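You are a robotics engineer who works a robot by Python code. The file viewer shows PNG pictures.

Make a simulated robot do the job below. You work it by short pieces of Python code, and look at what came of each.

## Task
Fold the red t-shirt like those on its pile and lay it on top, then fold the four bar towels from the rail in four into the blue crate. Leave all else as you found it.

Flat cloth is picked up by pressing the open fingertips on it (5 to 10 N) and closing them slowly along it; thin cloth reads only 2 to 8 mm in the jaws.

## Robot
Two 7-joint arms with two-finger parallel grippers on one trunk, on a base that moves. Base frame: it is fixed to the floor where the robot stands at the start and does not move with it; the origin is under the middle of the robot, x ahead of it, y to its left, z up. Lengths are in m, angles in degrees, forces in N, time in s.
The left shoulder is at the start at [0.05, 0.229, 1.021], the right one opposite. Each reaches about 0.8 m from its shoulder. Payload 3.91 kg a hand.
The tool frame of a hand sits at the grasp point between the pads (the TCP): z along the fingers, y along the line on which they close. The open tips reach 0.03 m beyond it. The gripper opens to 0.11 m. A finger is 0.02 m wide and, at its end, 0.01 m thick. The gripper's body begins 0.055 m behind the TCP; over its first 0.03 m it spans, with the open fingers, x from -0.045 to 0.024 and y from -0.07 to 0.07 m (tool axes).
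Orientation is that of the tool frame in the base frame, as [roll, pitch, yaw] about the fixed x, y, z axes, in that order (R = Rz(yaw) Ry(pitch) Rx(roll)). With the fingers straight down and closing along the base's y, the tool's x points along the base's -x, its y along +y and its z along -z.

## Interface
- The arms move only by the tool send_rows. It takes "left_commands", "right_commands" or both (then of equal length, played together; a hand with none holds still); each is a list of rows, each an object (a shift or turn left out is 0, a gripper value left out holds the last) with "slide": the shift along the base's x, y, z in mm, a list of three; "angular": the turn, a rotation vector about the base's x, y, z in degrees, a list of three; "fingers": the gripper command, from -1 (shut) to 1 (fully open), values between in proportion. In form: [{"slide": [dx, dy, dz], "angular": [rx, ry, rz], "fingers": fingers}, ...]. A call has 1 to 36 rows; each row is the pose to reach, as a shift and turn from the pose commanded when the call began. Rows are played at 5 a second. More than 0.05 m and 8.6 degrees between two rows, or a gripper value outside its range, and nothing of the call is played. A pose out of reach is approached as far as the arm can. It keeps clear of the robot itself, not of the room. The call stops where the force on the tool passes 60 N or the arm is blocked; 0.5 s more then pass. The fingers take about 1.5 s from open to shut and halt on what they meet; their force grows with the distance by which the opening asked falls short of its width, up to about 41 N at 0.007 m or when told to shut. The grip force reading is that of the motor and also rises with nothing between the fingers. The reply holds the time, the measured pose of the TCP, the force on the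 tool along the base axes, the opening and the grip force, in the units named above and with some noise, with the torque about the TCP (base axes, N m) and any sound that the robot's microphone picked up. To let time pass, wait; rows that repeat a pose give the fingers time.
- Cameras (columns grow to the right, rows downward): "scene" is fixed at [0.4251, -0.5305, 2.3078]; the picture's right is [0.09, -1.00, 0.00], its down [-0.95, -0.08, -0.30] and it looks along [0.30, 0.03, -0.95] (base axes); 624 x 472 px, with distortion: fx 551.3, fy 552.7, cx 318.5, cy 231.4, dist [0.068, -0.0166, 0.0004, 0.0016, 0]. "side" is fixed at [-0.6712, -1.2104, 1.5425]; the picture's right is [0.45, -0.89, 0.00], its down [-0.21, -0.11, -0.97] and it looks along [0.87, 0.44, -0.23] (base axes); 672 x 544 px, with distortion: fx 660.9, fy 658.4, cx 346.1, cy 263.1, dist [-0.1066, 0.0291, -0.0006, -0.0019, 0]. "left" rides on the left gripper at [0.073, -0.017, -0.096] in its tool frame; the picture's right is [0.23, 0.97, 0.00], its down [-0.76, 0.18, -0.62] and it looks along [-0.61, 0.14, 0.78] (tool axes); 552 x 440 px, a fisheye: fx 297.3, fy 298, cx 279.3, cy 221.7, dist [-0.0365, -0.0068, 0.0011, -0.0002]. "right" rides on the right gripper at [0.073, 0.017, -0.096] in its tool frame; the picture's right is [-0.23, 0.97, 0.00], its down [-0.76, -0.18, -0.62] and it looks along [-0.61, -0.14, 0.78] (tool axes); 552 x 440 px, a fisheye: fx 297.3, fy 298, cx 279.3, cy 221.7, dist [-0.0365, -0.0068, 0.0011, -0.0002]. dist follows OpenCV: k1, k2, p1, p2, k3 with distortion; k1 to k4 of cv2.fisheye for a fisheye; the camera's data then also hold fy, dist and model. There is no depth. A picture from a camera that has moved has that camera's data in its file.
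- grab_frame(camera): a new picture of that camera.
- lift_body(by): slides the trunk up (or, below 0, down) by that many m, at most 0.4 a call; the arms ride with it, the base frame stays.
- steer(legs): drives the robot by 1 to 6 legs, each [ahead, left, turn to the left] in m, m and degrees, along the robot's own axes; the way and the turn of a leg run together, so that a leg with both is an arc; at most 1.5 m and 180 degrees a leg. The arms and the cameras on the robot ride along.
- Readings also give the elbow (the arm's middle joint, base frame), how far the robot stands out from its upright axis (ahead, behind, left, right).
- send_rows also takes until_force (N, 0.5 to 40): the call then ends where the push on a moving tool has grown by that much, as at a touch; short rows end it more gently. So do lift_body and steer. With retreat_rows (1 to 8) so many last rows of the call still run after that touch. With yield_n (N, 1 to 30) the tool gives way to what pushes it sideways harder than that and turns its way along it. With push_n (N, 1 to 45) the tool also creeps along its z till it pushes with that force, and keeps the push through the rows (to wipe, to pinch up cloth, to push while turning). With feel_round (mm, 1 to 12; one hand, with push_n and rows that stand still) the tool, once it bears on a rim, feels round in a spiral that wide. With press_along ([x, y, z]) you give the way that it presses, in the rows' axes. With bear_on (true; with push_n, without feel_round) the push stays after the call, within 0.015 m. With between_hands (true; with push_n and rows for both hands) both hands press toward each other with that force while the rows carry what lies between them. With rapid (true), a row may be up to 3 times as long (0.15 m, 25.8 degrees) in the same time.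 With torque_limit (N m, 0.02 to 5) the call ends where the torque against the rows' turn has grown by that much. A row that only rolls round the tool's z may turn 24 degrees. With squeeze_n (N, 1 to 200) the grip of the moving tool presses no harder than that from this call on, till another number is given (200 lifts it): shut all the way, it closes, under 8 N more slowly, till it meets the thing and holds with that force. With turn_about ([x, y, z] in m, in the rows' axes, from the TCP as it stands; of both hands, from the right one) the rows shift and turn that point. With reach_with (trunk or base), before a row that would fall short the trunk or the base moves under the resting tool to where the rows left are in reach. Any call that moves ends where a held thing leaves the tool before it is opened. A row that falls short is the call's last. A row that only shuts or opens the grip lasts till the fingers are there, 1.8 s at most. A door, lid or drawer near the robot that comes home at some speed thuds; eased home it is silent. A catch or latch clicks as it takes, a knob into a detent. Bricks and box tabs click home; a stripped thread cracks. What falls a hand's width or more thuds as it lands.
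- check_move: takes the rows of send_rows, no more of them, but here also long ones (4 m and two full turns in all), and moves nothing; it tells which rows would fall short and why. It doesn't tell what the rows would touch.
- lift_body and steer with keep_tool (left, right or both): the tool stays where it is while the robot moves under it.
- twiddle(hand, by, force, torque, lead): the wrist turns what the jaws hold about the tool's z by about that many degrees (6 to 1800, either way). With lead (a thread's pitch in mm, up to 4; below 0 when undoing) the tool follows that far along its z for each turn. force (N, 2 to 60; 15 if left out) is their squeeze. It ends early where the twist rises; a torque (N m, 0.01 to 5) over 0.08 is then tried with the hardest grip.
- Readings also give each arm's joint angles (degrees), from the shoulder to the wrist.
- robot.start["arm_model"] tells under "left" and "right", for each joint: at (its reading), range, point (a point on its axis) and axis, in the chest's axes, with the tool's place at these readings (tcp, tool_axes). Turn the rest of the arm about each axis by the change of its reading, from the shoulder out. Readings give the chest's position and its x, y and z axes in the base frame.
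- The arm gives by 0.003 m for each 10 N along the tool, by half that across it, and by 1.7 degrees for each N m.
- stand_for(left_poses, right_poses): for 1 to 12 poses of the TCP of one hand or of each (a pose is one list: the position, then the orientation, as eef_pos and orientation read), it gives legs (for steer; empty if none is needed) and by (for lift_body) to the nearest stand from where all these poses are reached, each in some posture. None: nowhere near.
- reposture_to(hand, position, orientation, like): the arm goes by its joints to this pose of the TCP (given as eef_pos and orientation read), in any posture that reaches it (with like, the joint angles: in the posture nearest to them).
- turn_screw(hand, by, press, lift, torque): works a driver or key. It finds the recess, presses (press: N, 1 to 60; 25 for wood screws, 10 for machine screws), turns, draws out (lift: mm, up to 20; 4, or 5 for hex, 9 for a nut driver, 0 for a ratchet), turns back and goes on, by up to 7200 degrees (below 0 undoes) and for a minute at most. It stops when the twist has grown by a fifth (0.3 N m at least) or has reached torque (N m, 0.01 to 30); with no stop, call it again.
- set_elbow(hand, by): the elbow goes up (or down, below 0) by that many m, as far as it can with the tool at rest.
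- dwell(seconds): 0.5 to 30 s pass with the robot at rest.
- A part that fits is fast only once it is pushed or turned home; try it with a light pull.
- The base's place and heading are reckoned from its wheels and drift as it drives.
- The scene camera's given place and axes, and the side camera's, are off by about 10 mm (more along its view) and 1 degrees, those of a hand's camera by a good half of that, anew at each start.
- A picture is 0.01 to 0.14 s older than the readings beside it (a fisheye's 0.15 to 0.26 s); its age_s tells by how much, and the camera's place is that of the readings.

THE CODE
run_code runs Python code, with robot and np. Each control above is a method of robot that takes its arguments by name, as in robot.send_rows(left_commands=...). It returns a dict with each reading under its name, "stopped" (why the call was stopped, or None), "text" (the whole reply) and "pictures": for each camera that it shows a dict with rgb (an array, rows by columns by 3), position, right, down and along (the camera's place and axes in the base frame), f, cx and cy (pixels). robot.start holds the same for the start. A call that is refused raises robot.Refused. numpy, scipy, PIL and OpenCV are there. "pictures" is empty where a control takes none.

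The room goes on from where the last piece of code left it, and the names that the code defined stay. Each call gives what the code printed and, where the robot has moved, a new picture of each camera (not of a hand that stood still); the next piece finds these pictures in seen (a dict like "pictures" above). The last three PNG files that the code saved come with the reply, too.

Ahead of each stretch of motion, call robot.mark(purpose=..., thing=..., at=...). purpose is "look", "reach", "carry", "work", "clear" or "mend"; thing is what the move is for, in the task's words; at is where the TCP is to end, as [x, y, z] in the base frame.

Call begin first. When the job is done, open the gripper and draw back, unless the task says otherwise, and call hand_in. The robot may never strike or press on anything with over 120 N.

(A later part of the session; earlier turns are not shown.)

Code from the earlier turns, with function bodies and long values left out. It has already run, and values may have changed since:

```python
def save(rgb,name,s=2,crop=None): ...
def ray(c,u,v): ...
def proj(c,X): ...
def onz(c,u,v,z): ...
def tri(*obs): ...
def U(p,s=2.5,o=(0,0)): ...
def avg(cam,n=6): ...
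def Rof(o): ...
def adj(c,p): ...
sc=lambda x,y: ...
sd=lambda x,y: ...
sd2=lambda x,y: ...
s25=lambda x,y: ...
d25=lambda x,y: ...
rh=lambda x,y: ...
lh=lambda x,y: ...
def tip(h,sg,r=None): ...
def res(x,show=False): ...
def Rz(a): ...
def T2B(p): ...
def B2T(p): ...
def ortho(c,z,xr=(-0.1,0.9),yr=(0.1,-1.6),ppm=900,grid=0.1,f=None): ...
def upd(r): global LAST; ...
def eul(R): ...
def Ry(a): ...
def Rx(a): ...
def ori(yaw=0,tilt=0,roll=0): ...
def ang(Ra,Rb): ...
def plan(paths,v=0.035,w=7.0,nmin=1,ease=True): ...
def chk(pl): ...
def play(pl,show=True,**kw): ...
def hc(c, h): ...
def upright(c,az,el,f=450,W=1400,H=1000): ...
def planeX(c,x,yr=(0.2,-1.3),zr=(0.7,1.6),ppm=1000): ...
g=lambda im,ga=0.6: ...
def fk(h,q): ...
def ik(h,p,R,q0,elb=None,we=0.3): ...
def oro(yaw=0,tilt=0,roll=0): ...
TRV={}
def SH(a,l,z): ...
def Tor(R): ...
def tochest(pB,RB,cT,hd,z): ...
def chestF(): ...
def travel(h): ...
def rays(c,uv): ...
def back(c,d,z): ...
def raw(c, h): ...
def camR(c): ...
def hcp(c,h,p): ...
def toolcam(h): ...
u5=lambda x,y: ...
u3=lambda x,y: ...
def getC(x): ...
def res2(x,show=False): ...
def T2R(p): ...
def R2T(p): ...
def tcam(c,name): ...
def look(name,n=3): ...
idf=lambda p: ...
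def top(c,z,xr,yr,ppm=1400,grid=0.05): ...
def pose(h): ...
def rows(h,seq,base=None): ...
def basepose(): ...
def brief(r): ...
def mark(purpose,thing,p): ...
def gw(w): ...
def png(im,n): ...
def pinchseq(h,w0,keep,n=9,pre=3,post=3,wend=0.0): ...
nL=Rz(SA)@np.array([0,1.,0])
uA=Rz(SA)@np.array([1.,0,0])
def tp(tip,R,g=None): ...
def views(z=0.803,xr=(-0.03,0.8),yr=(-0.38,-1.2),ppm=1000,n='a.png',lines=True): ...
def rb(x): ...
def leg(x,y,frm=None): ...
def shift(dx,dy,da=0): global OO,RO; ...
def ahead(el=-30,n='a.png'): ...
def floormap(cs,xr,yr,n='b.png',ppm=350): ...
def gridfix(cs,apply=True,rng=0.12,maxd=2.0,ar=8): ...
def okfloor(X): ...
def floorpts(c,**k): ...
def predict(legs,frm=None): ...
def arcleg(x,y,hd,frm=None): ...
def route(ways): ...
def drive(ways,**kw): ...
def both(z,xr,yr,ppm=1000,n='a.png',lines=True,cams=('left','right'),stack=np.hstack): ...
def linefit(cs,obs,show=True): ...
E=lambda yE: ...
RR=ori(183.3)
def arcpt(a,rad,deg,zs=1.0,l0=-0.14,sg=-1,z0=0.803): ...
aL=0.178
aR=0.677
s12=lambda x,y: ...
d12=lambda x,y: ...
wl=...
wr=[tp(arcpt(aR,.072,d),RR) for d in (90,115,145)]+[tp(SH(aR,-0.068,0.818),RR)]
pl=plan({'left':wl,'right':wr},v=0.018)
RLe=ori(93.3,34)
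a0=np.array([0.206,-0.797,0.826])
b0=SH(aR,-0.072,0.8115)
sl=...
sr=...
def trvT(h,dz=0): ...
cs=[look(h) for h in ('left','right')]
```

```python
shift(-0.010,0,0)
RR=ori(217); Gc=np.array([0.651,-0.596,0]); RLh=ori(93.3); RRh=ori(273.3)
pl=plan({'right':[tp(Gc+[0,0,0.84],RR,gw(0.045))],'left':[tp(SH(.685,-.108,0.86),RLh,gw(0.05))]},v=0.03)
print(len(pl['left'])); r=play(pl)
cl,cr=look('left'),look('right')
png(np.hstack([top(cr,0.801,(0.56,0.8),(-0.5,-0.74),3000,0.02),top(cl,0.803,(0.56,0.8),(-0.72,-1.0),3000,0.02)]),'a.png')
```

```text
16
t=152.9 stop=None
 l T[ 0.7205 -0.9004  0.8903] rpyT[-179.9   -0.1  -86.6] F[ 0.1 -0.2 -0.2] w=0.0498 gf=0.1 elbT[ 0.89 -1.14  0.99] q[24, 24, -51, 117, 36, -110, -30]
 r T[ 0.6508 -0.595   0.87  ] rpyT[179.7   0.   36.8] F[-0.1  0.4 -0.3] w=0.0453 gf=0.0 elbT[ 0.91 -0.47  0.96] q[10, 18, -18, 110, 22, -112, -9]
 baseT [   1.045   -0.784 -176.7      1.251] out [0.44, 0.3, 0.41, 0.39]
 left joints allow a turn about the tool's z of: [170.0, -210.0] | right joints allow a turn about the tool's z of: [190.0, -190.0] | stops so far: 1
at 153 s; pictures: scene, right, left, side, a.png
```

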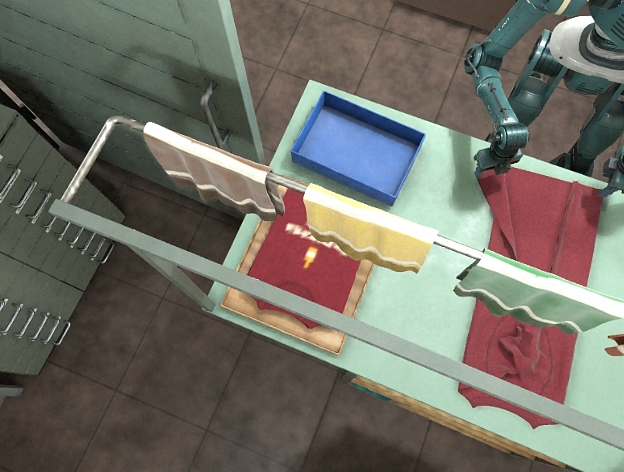

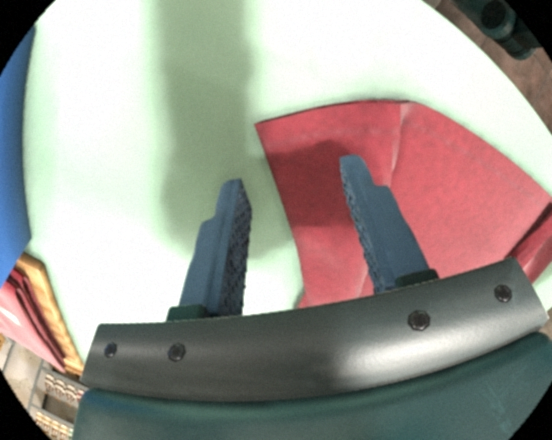

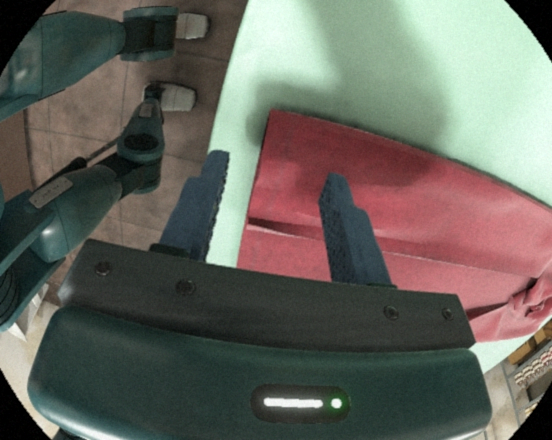

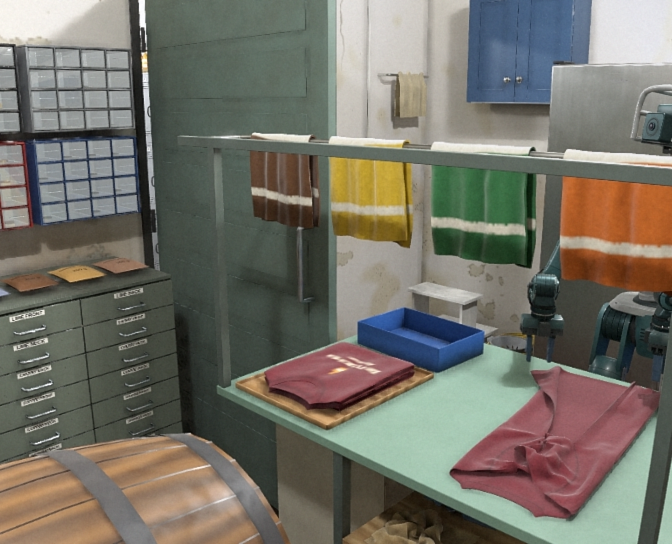

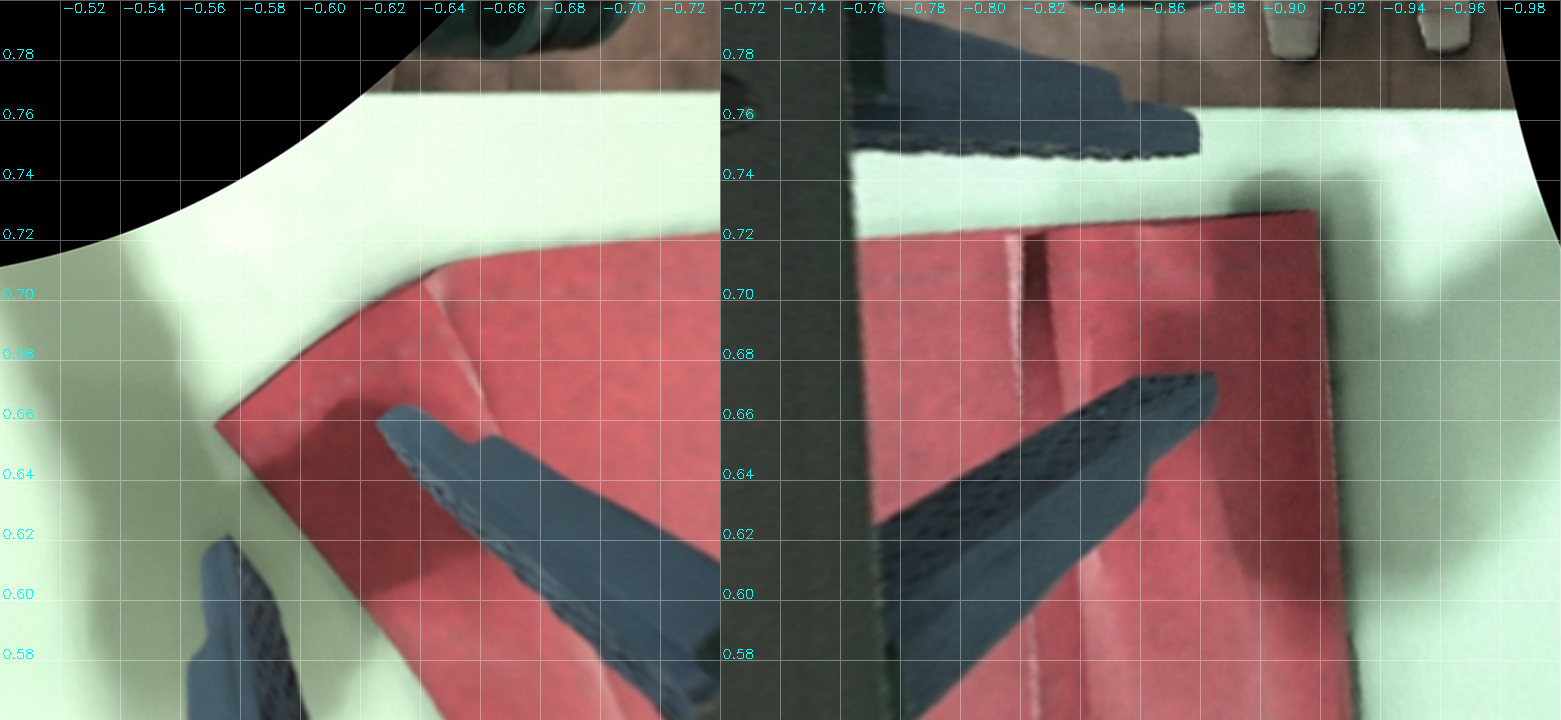

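```python
mark('work','red t-shirt, left hem corner',SH(.68,.07,0.845))
r=play(plan({'right':[tp(Gc+[0,0,0.807],RR)]},v=0.015),show=False)
kd=Rz(217)@np.array([0,1.,0]); print(kd)
r=play({'right':pinchseq('right',0.045,kd,n=6,pre=4,post=2)},push_n=7)
if r['right_gripper_width']>0.002:
    r=play(plan({'right':[tp([0.671,-0.619,0.84],ori(212),-1),tp([0.695,-0.655,0.872],ori(198)),tp([0.704,-0.70,0.855],ori(187)),tp(SH(.68,.070,0.82),ori(183.3))]},v=0.016,w=5))
views(n='a.png',xr=(0.3,0.8),yr=(-0.5,-1.05),ppm=1400); save(look('right')['rgb'],'b.png',2.5); save(look('left')['rgb'],'c.png',2.5)
```

```text
[ 0.6018 -0.7986  0.    ]
t=156.5 stop=None
 l T[ 0.7206 -0.9005  0.8903] rpyT[-180.     0.   -86.5] F[ 0.5 -0.1 -0.3] w=0.0498 gf=0.1 elbT[ 0.89 -1.14  0.99] q[24, 24, -51, 117, 36, -110, -30]
 r T[ 0.6624 -0.6116  0.8309] rpyT[-179.7    0.2   37. ] F[-1.3  2.6  6.6] w=0.0063 gf=5.5 elbT[ 0.92 -0.48  0.96] q[7, 17, -21, 107, 19, -106, -8]
 baseT [   1.045   -0.784 -176.706    1.251] out [0.42, 0.3, 0.41, 0.38]
 right joints allow a turn about the tool's z of: [80.0, -200.0] | stops so far: 1
t=159.8 stop=None
 l T[ 0.7204 -0.9006  0.8902] rpyT[-180.     0.   -86.5] F[-0.   0.3 -0.2] w=0.0498 gf=0.0 elbT[ 0.89 -1.14  0.99] q[24, 24, -51, 117, 36, -110, -30]
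 r T[ 0.7065 -0.7254  0.8463] rpyT[-179.9   -0.5    3.5] F[ 0.1  0.5 -0.1] w=0.0060 gf=4.5 elbT[ 0.87 -0.48  0.97] q[19, 19, -50, 109, 28, -106, 55]
 baseT [   1.045   -0.784 -176.706    1.252] out [0.38, 0.3, 0.41, 0.38]
 right joints allow a turn about the tool's z of: [90.0, -260.0] | stops so far: 1
at 160 s; pictures: scene, right, side, a.png, b.png, c.png
```

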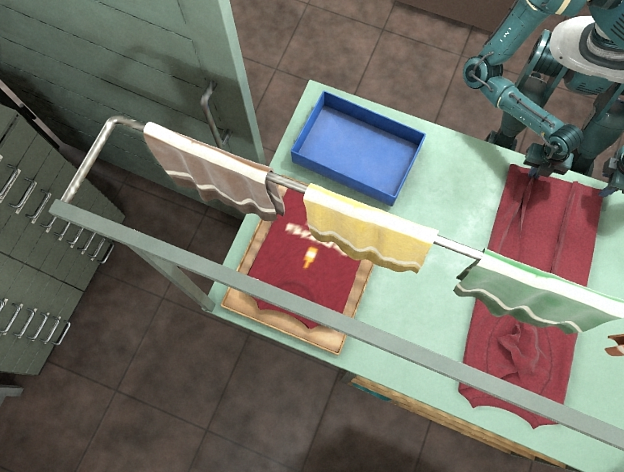

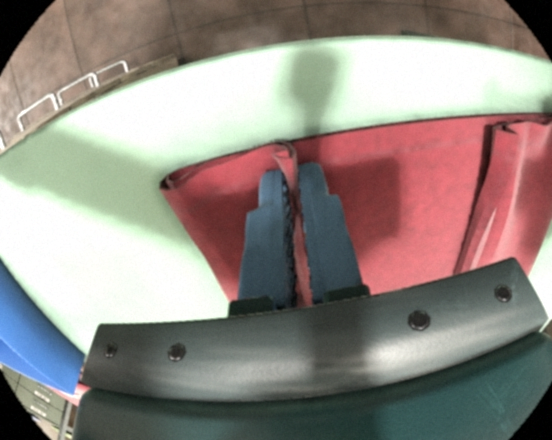

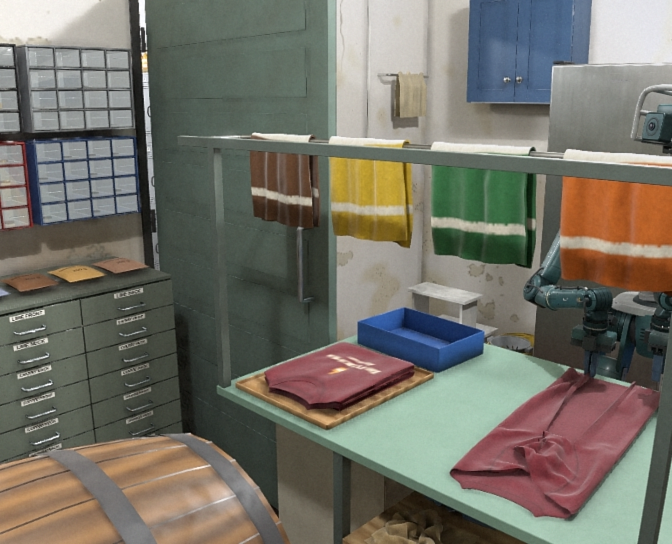

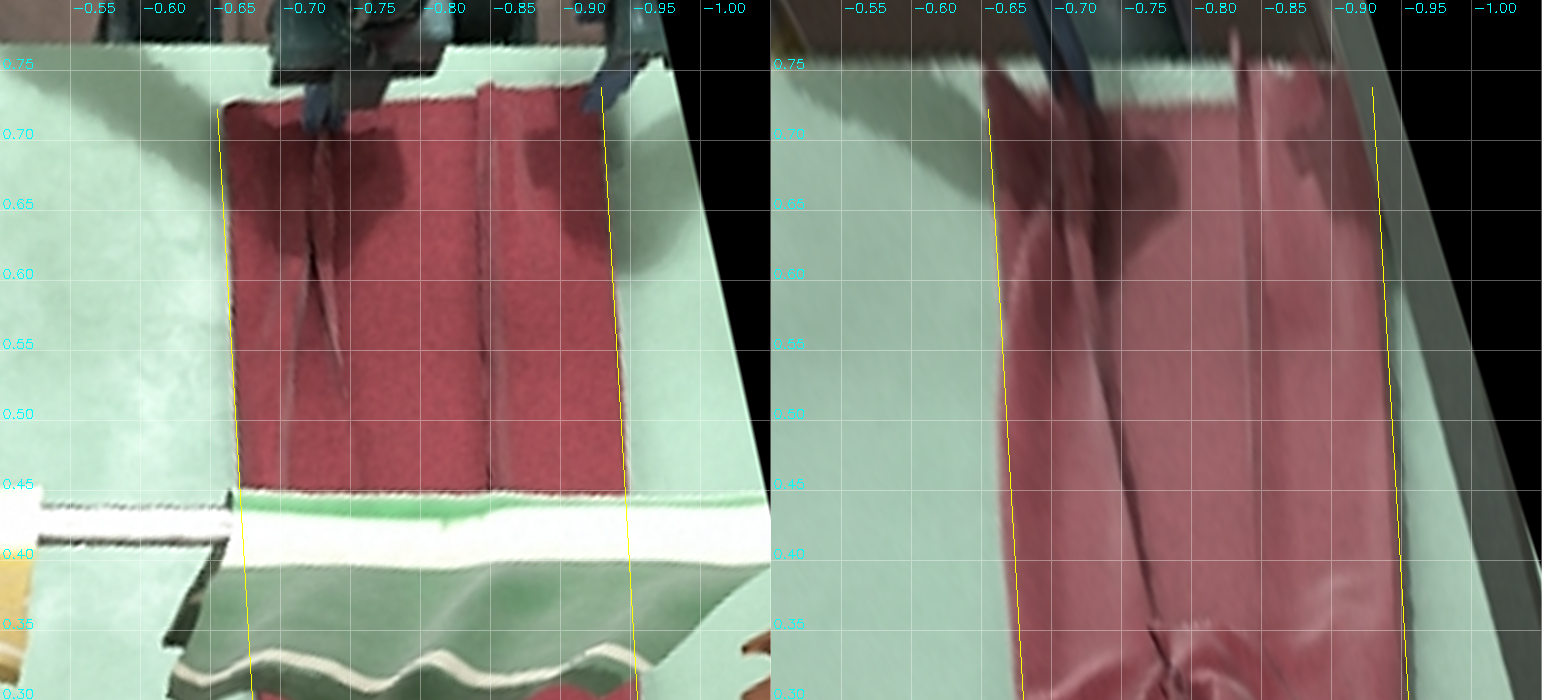

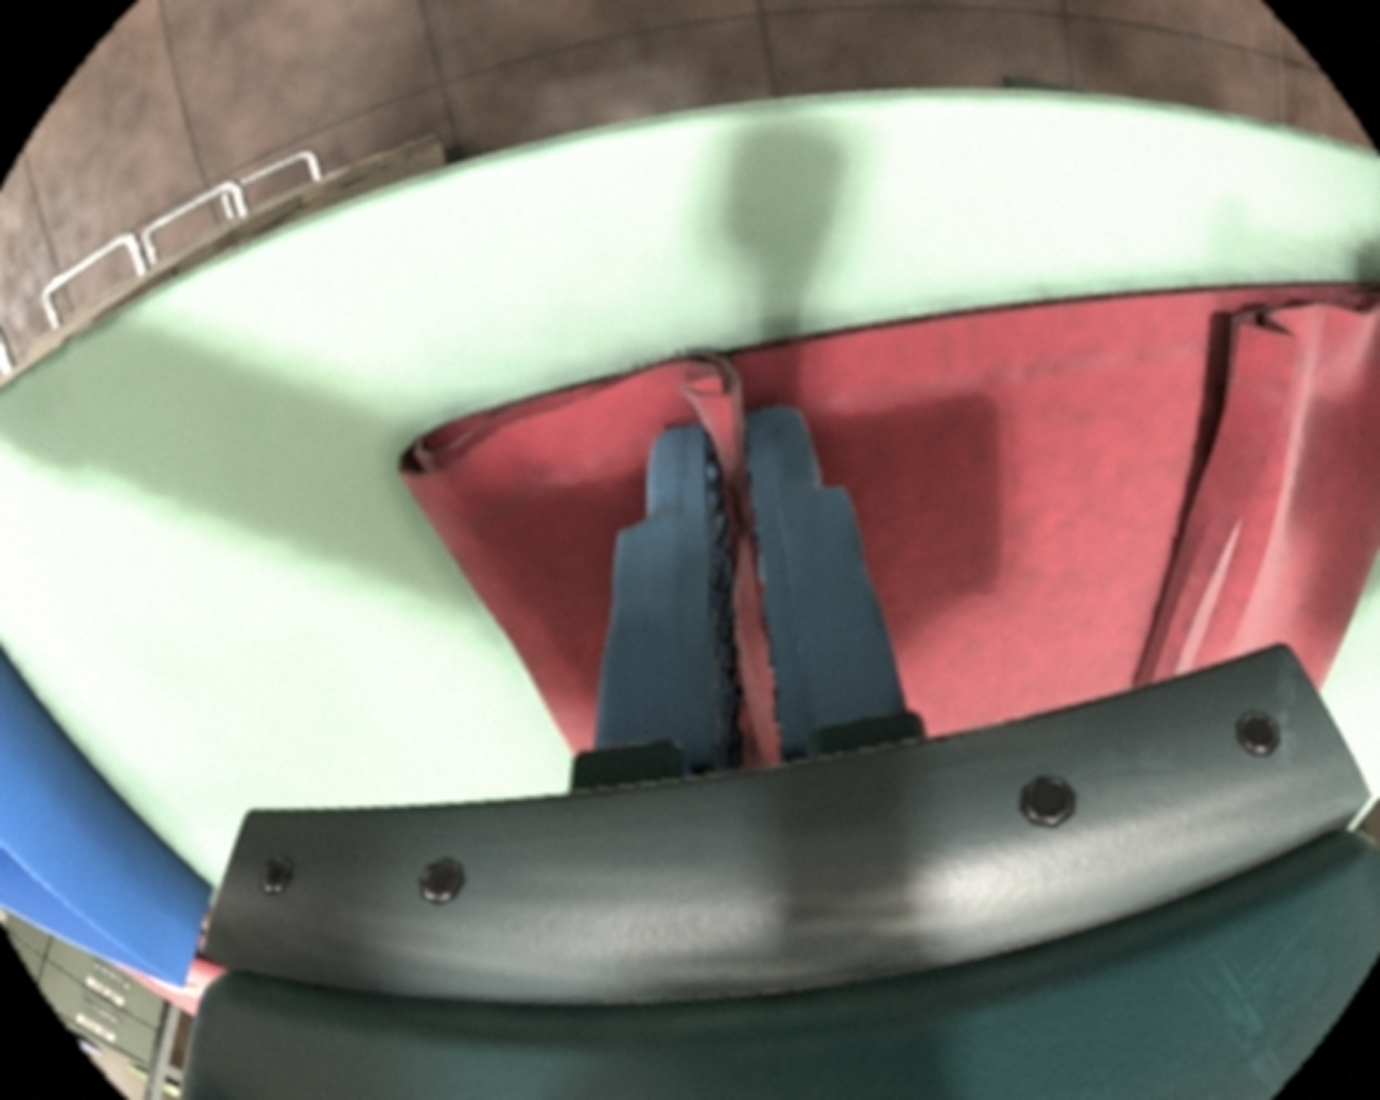

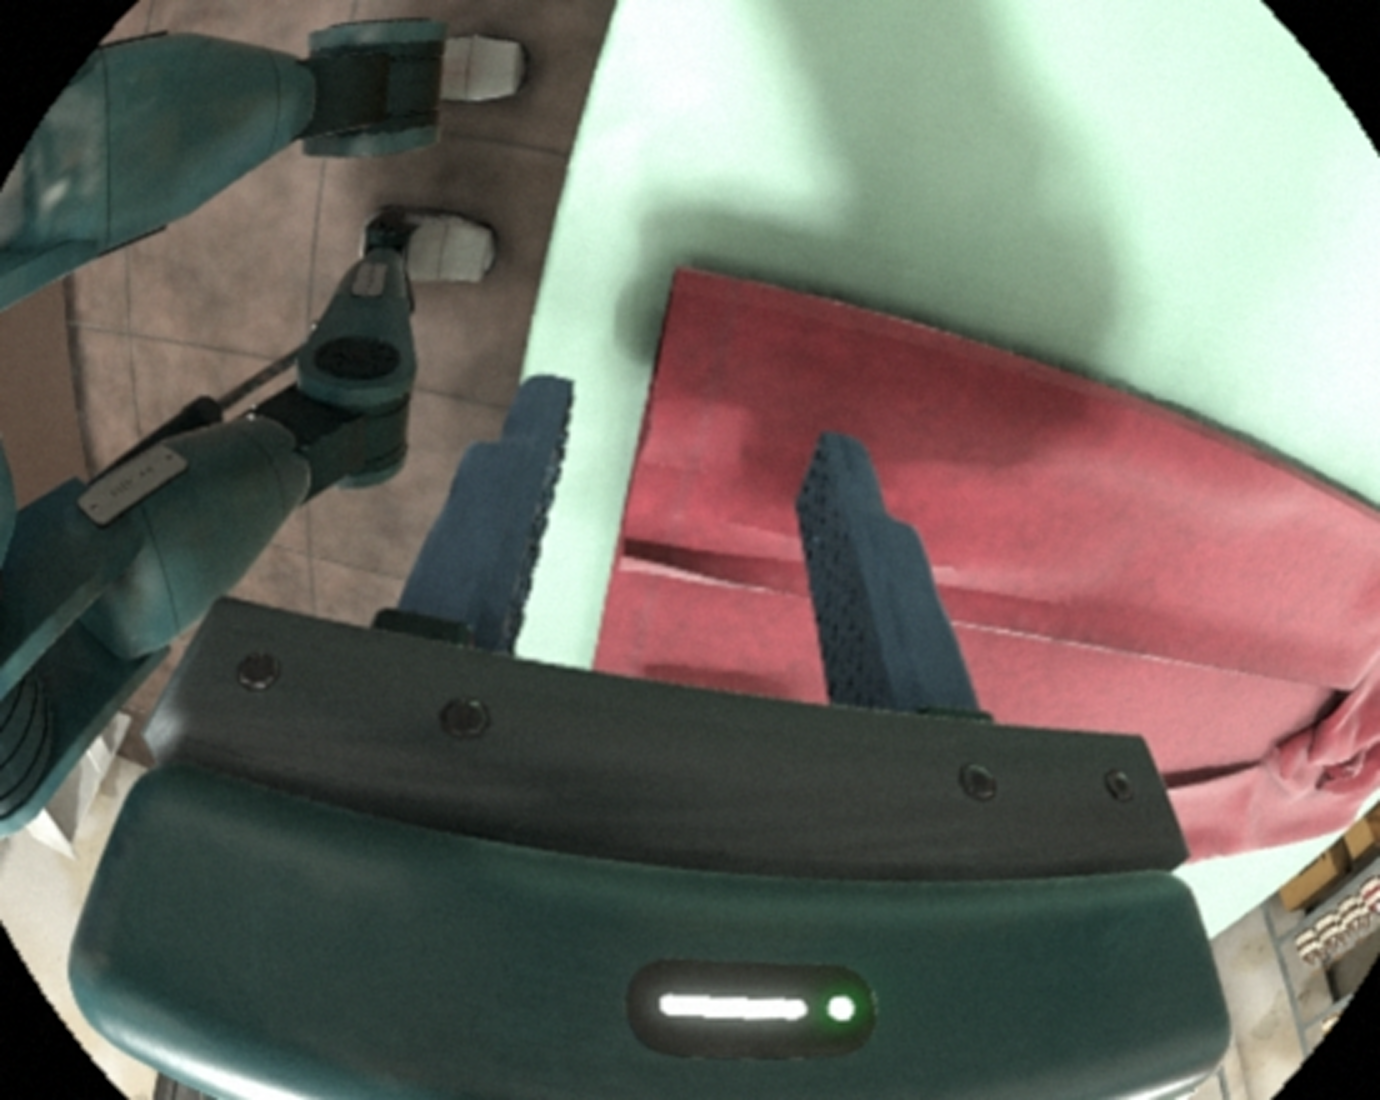

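```python
q=robot.grab_frame(camera='right'); print(q.get('right_finger_force'),q.get('right_gripper_width'))
RR=ori(183.3); b0=SH(.68,.073,0.811)
sr=[tp(b0+[0,0,.002],RR),tp(b0,RR),tp(b0-nL*.004,RR,gw(.014)),tp(b0-nL*.009+[0,0,.002],RR,gw(.024)),tp(b0-nL*.014+[0,0,.005],RR,gw(.034)),tp(b0-nL*.015+[0,0,.016],RR),tp(b0-nL*.015+[0,0,.032],RR)]
mark('clear','red t-shirt, left hem corner',b0+[0,0,.07])
r=play({'right':sr},show=False)
GR=np.array([0.706,-0.687,0]); GL=np.array([0.714,-0.893,0])
mark('reach','red t-shirt, hem',GR+[0,0,.835])
pl=plan({'right':[tp(GR+[0,-.01,0.85],ori(245),gw(0.05)),tp(GR+[0,0,0.83],RRh)],'left':[tp(GL+[0,0,0.84],RLh),tp(GL+[0,0,0.83],RLh)]},v=0.02,w=7.5)
r=play(pl)
cl,cr=look('left'),look('right')
png(np.hstack([top(cr,0.805,(0.6,0.8),(-0.6,-0.8),3600,0.02),top(cl,0.805,(0.6,0.8),(-0.78,-0.98),3600,0.02)]),'a.png')
```

```text
None None
t=164.9 stop=None
 l T[ 0.7148 -0.8934  0.8598] rpyT[180.    0.  -86.9] F[0.1 0.  0.2] w=0.0498 gf=0.1 elbT[ 0.87 -1.15  1.  ] q[28, 26, -59, 112, 38, -102, -26]
 r T[ 0.7059 -0.6872  0.8595] rpyT[179.9   0.3  93.1] F[-0.3  0.8 -0.4] w=0.0498 gf=0.1 elbT[ 0.82 -0.41  1.04] q[34, 34, -66, 114, 45, -95, -22]
 baseT [   1.045   -0.784 -176.7      1.251] out [0.39, 0.3, 0.42, 0.46]
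 left joints allow a turn about the tool's z of: [170.0, -140.0] | right joints allow a turn about the tool's z of: [210.0, -170.0] | stops so far: 1
at 165 s; pictures: scene, right, left, side, a.png
```

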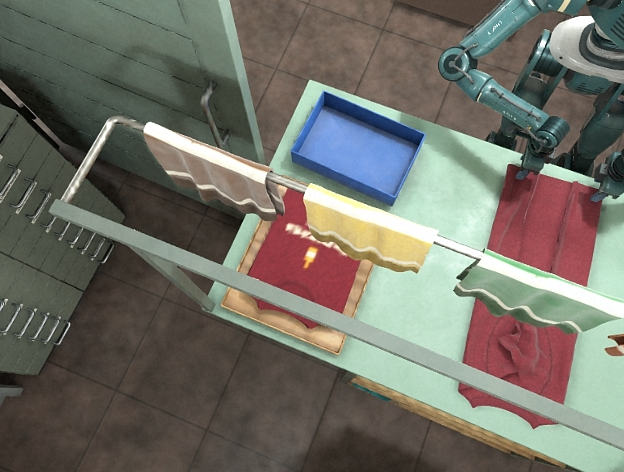

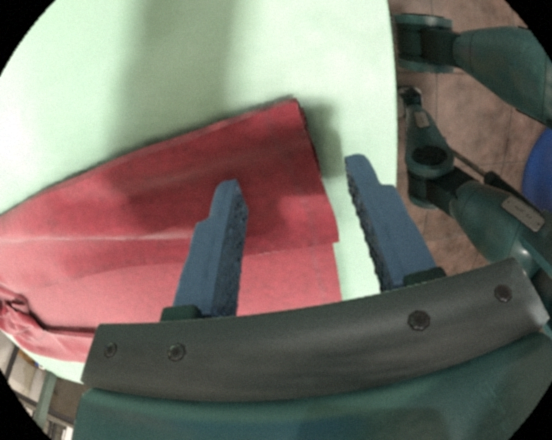

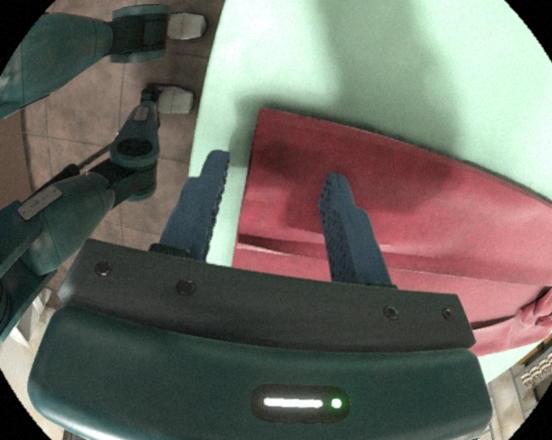

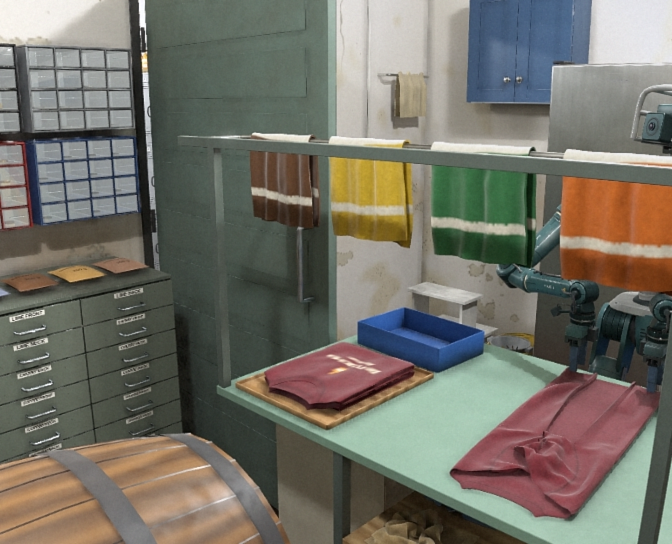

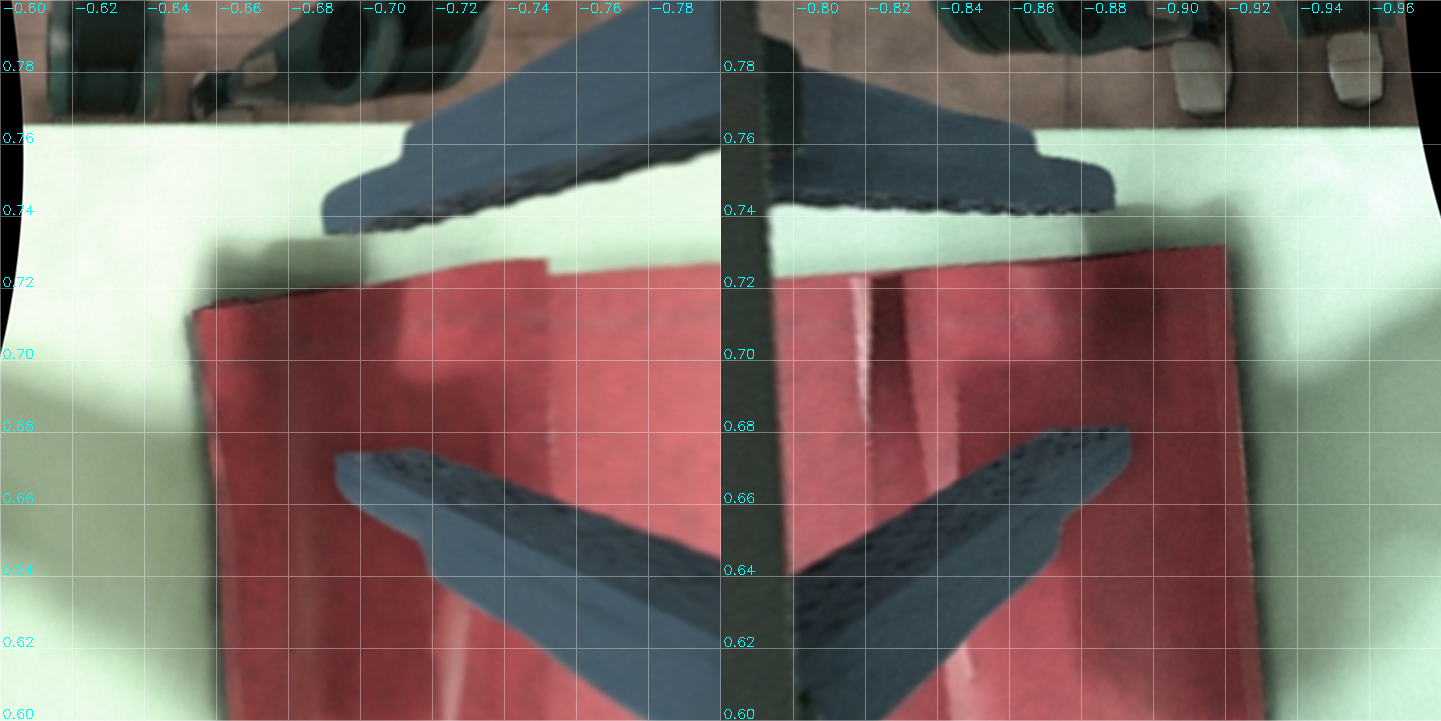

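```python
def lean(hd,deg): return Rz(hd)@Ry(-deg)@Rz(-hd)   # fingers lean toward heading hd
GR=np.array([0.7035,-0.682,0]); GL=np.array([0.7145,-0.893,0])
RLp=lean(183.3,5)@RLh; RRp=lean(183.3,5)@RRh
mark('work','red t-shirt, hem',GR+[-.02,0,.835])
r=play(plan({'right':[tp(GR+[0,0,0.809],RRp)],'left':[tp(GL+[0,0,0.811],RLp)]},v=0.012),show=False)
def pseq(h,w0,keep,dz=0.0015,**k):
    s=pinchseq(h,w0,keep,**k); p0=s[0][0]; L=np.linalg.norm(s[-1][0]-p0)
    return [(p-[0,0,dz*np.linalg.norm(p-p0)/L],R,g_) for p,R,g_ in s]
r=play({'right':pseq('right',0.05,-uA,0,n=7,pre=4,post=2),'left':pseq('left',0.05,-uA,0,n=7,pre=4,post=2)},push_n=8)
save(look('left')['rgb'],'a.png',4,(120,40,450,320)); save(look('right')['rgb'],'b.png',4,(120,40,450,320))
```

```text
t=168.6 stop=None
 l T[ 0.6939 -0.8928  0.8365] rpyT[174.8   0.3 -86.8] F[2.4 0.5 8.5] w=0.0078 gf=13.6 elbT[ 0.87 -1.14  1.  ] q[28, 26, -61, 107, 33, -95, -28]
 r T[ 0.684  -0.6838  0.8337] rpyT[-174.8    0.2   93.5] F[ 1.9 -0.   6.4] w=0.0072 gf=12.5 elbT[ 0.82 -0.41  1.03] q[33, 35, -68, 110, 39, -88, -24]
 baseT [   1.046   -0.784 -176.7      1.251] out [0.41, 0.3, 0.42, 0.46]
 left joints allow a turn about the tool's z of: [190.0, -140.0] | right joints allow a turn about the tool's z of: [200.0, -190.0] | stops so far: 1
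at 169 s; pictures: scene, right, left, side, a.png, b.png
```

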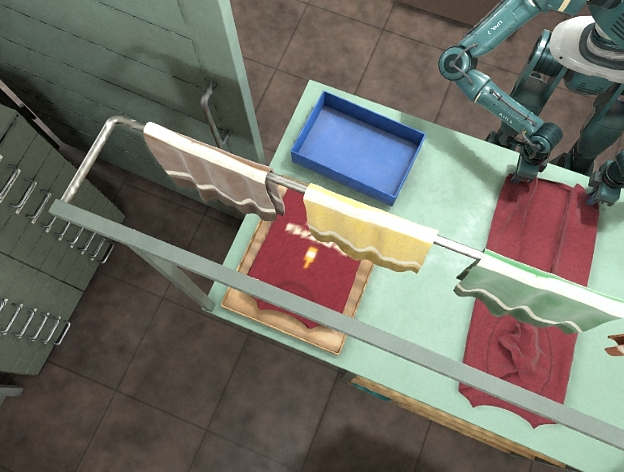

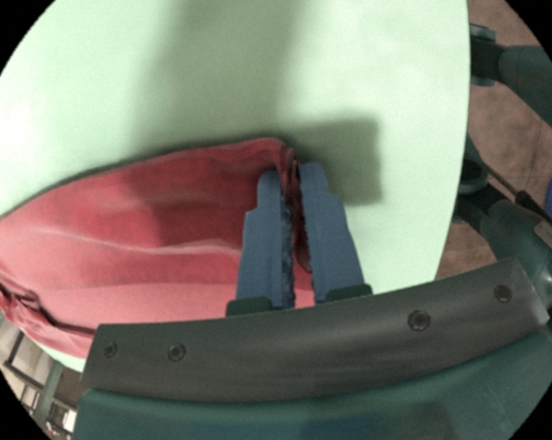

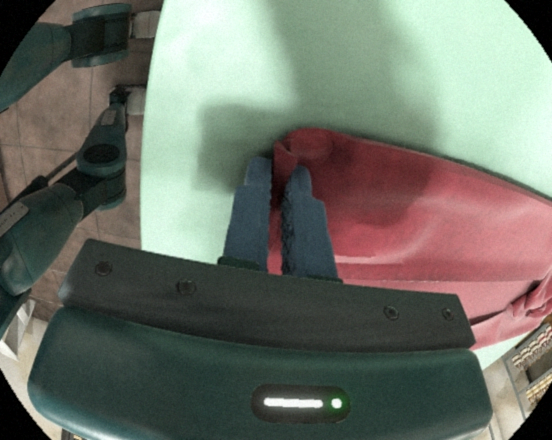

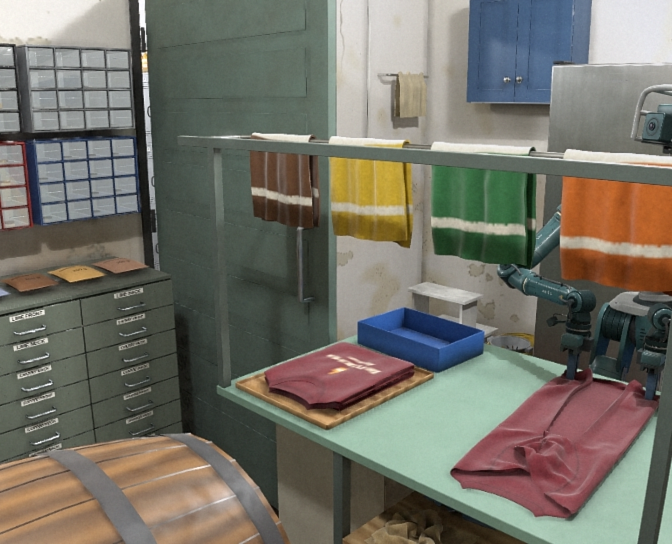

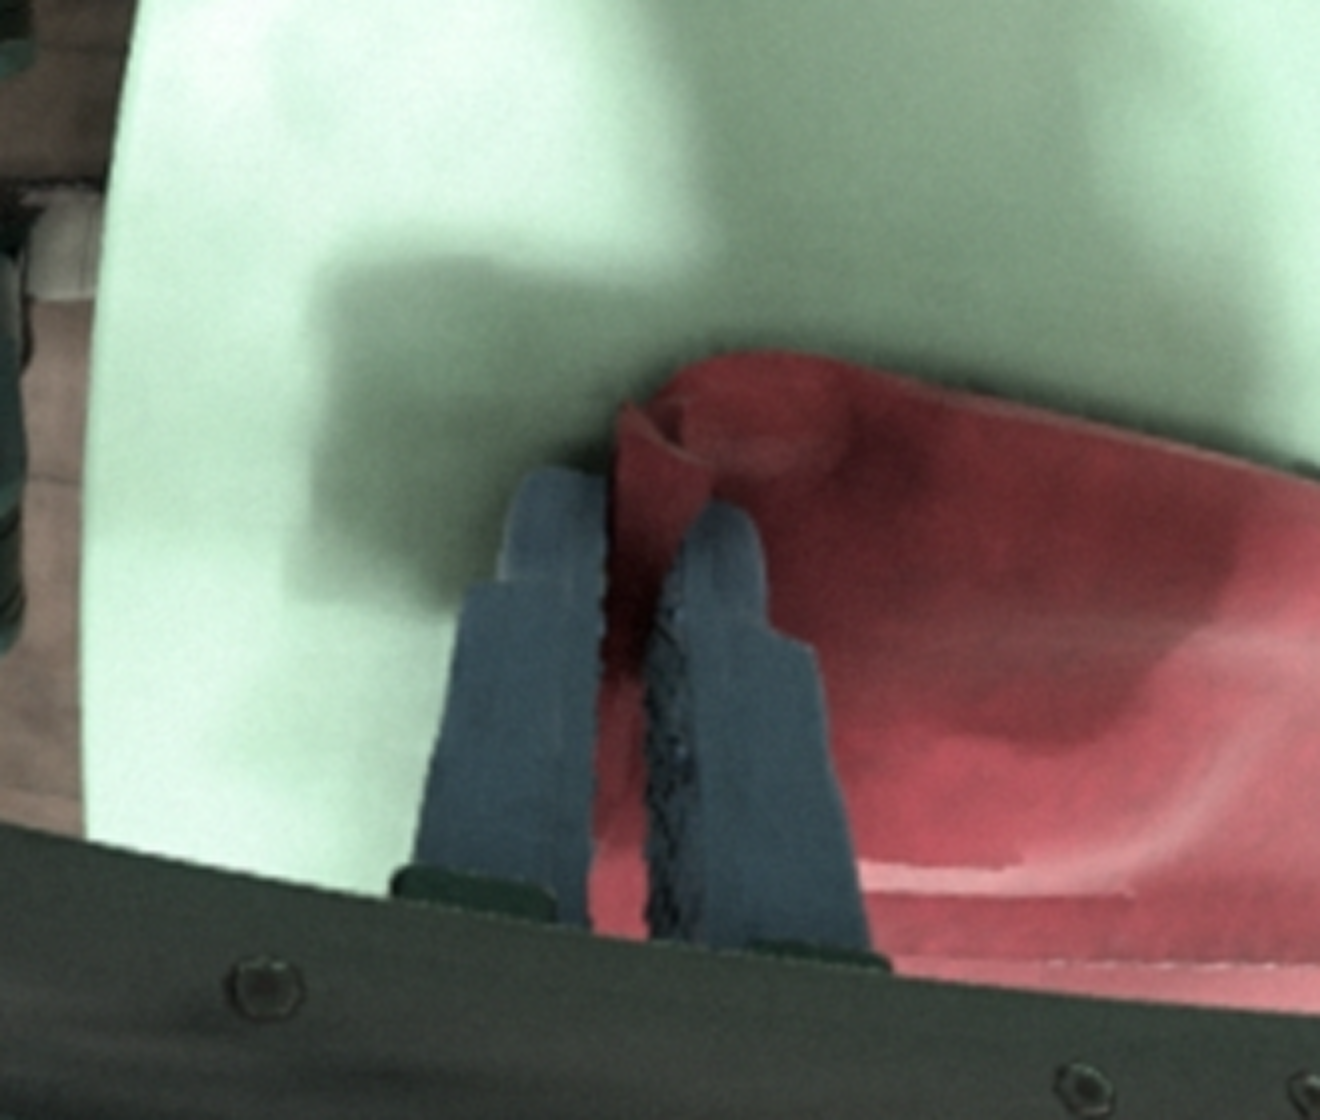

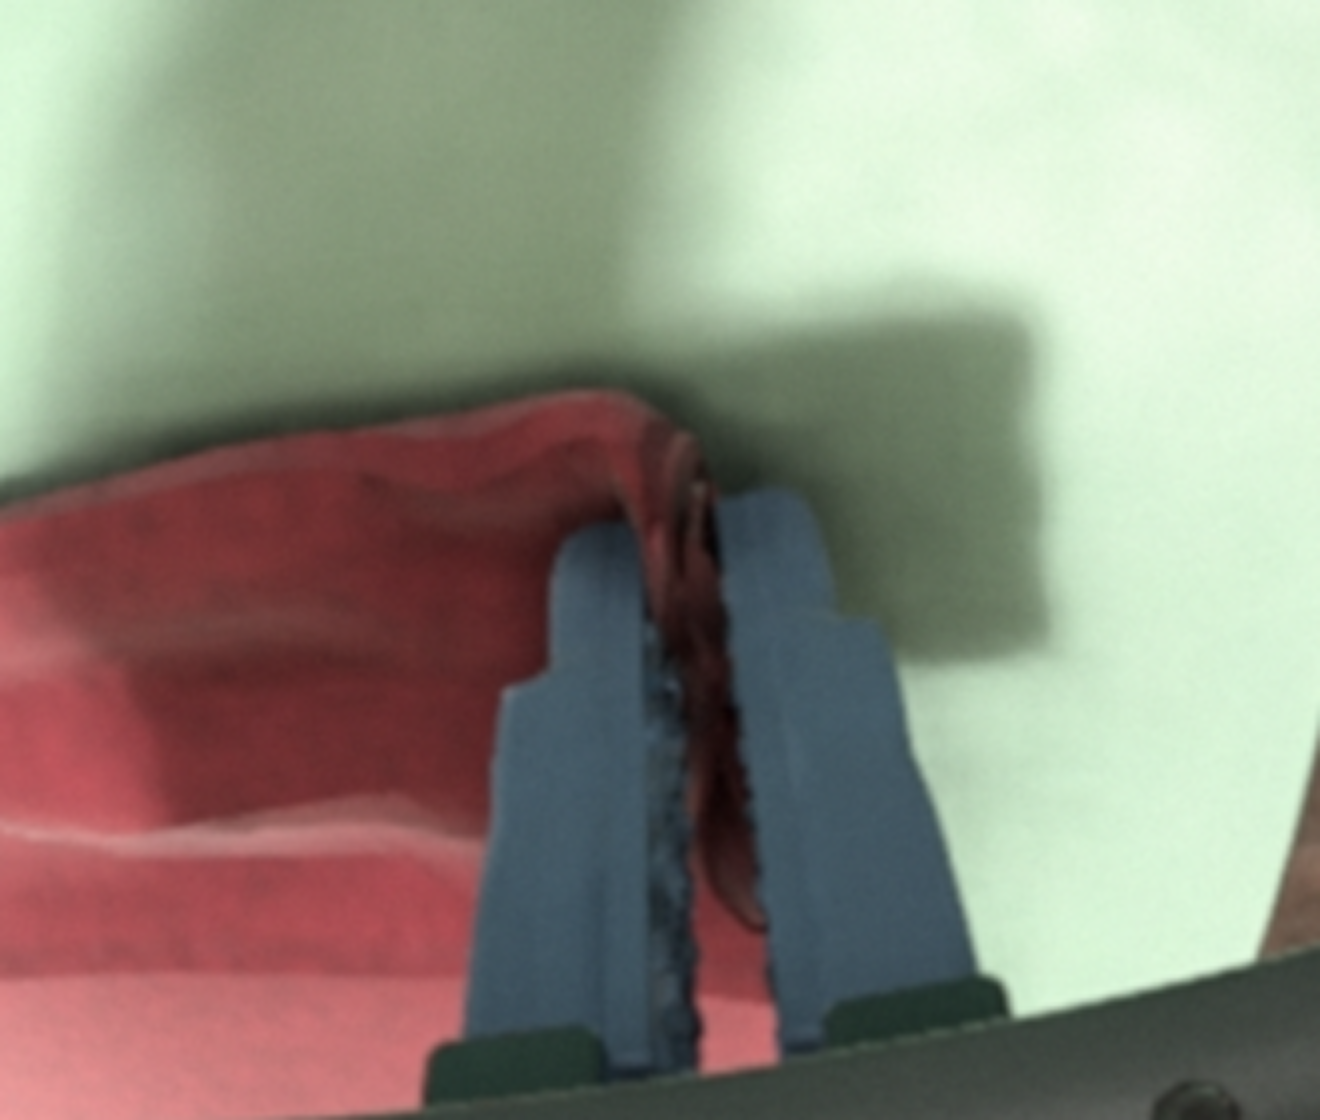

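```python
def tipof(h): p,R=pose(h); return p+0.03*R[:,2]
TL0,TR0=tipof('left'),tipof('right'); print(TL0,TR0)
def two(path,RL0,RR0,TL,TR,u,hd):
    """path: (ds along u, dz, lean, grip)"""
    return {'left':[tp(TL+u*s+[0,0,z],lean(hd,t)@RL0,g_) for s,z,t,g_ in path],'right':[tp(TR+u*s+[0,0,z],lean(hd,t)@RR0,g_) for s,z,t,g_ in path]}
pl=plan(two([(0.008,0.04,5,-1),(0.04,0.18,4,None),(0.065,0.33,2,None)],RLh,RRh,TL0,TR0,uA,183.3),v=0.025); print(len(pl['left']),chk(pl))
mark('work','red t-shirt, fold in half',[0.37,-0.8,0.86])
r=play(pl)
views(n='a.png',xr=(0.1,0.8),yr=(-0.55,-1.05),ppm=1300); save(look('side')['rgb'],'b.png',4,(400,200,672,544))
```

```text
[ 0.6911 -0.8928  0.8066] [ 0.6813 -0.6841  0.8038]
16 every row is in reach
t=172.5 stop=None
 l T[ 0.7565 -0.8905  1.1632] rpyT[178.1  -0.3 -86.5] F[ 0.2 -0.1 -0.4] w=0.0069 gf=9.8 elbT[ 0.74 -1.18  1.26] q[91, 31, -68, 130, 104, -107, 11]
 r T[ 0.7463 -0.6789  1.1599] rpyT[-178.    -0.3   93.3] F[ 0.   0.6 -0.8] w=0.0057 gf=5.9 elbT[ 0.72 -0.39  1.29] q[96, 40, -74, 134, 106, -102, 6]
 baseT [   1.045   -0.784 -176.706    1.252] out [0.39, 0.3, 0.44, 0.48]
 left joints allow a turn about the tool's z of: [180.0, -170.0] | right joints allow a turn about the tool's z of: [170.0, -180.0] | stops so far: 1
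at 173 s; pictures: scene, right, left, side, a.png, b.png
```

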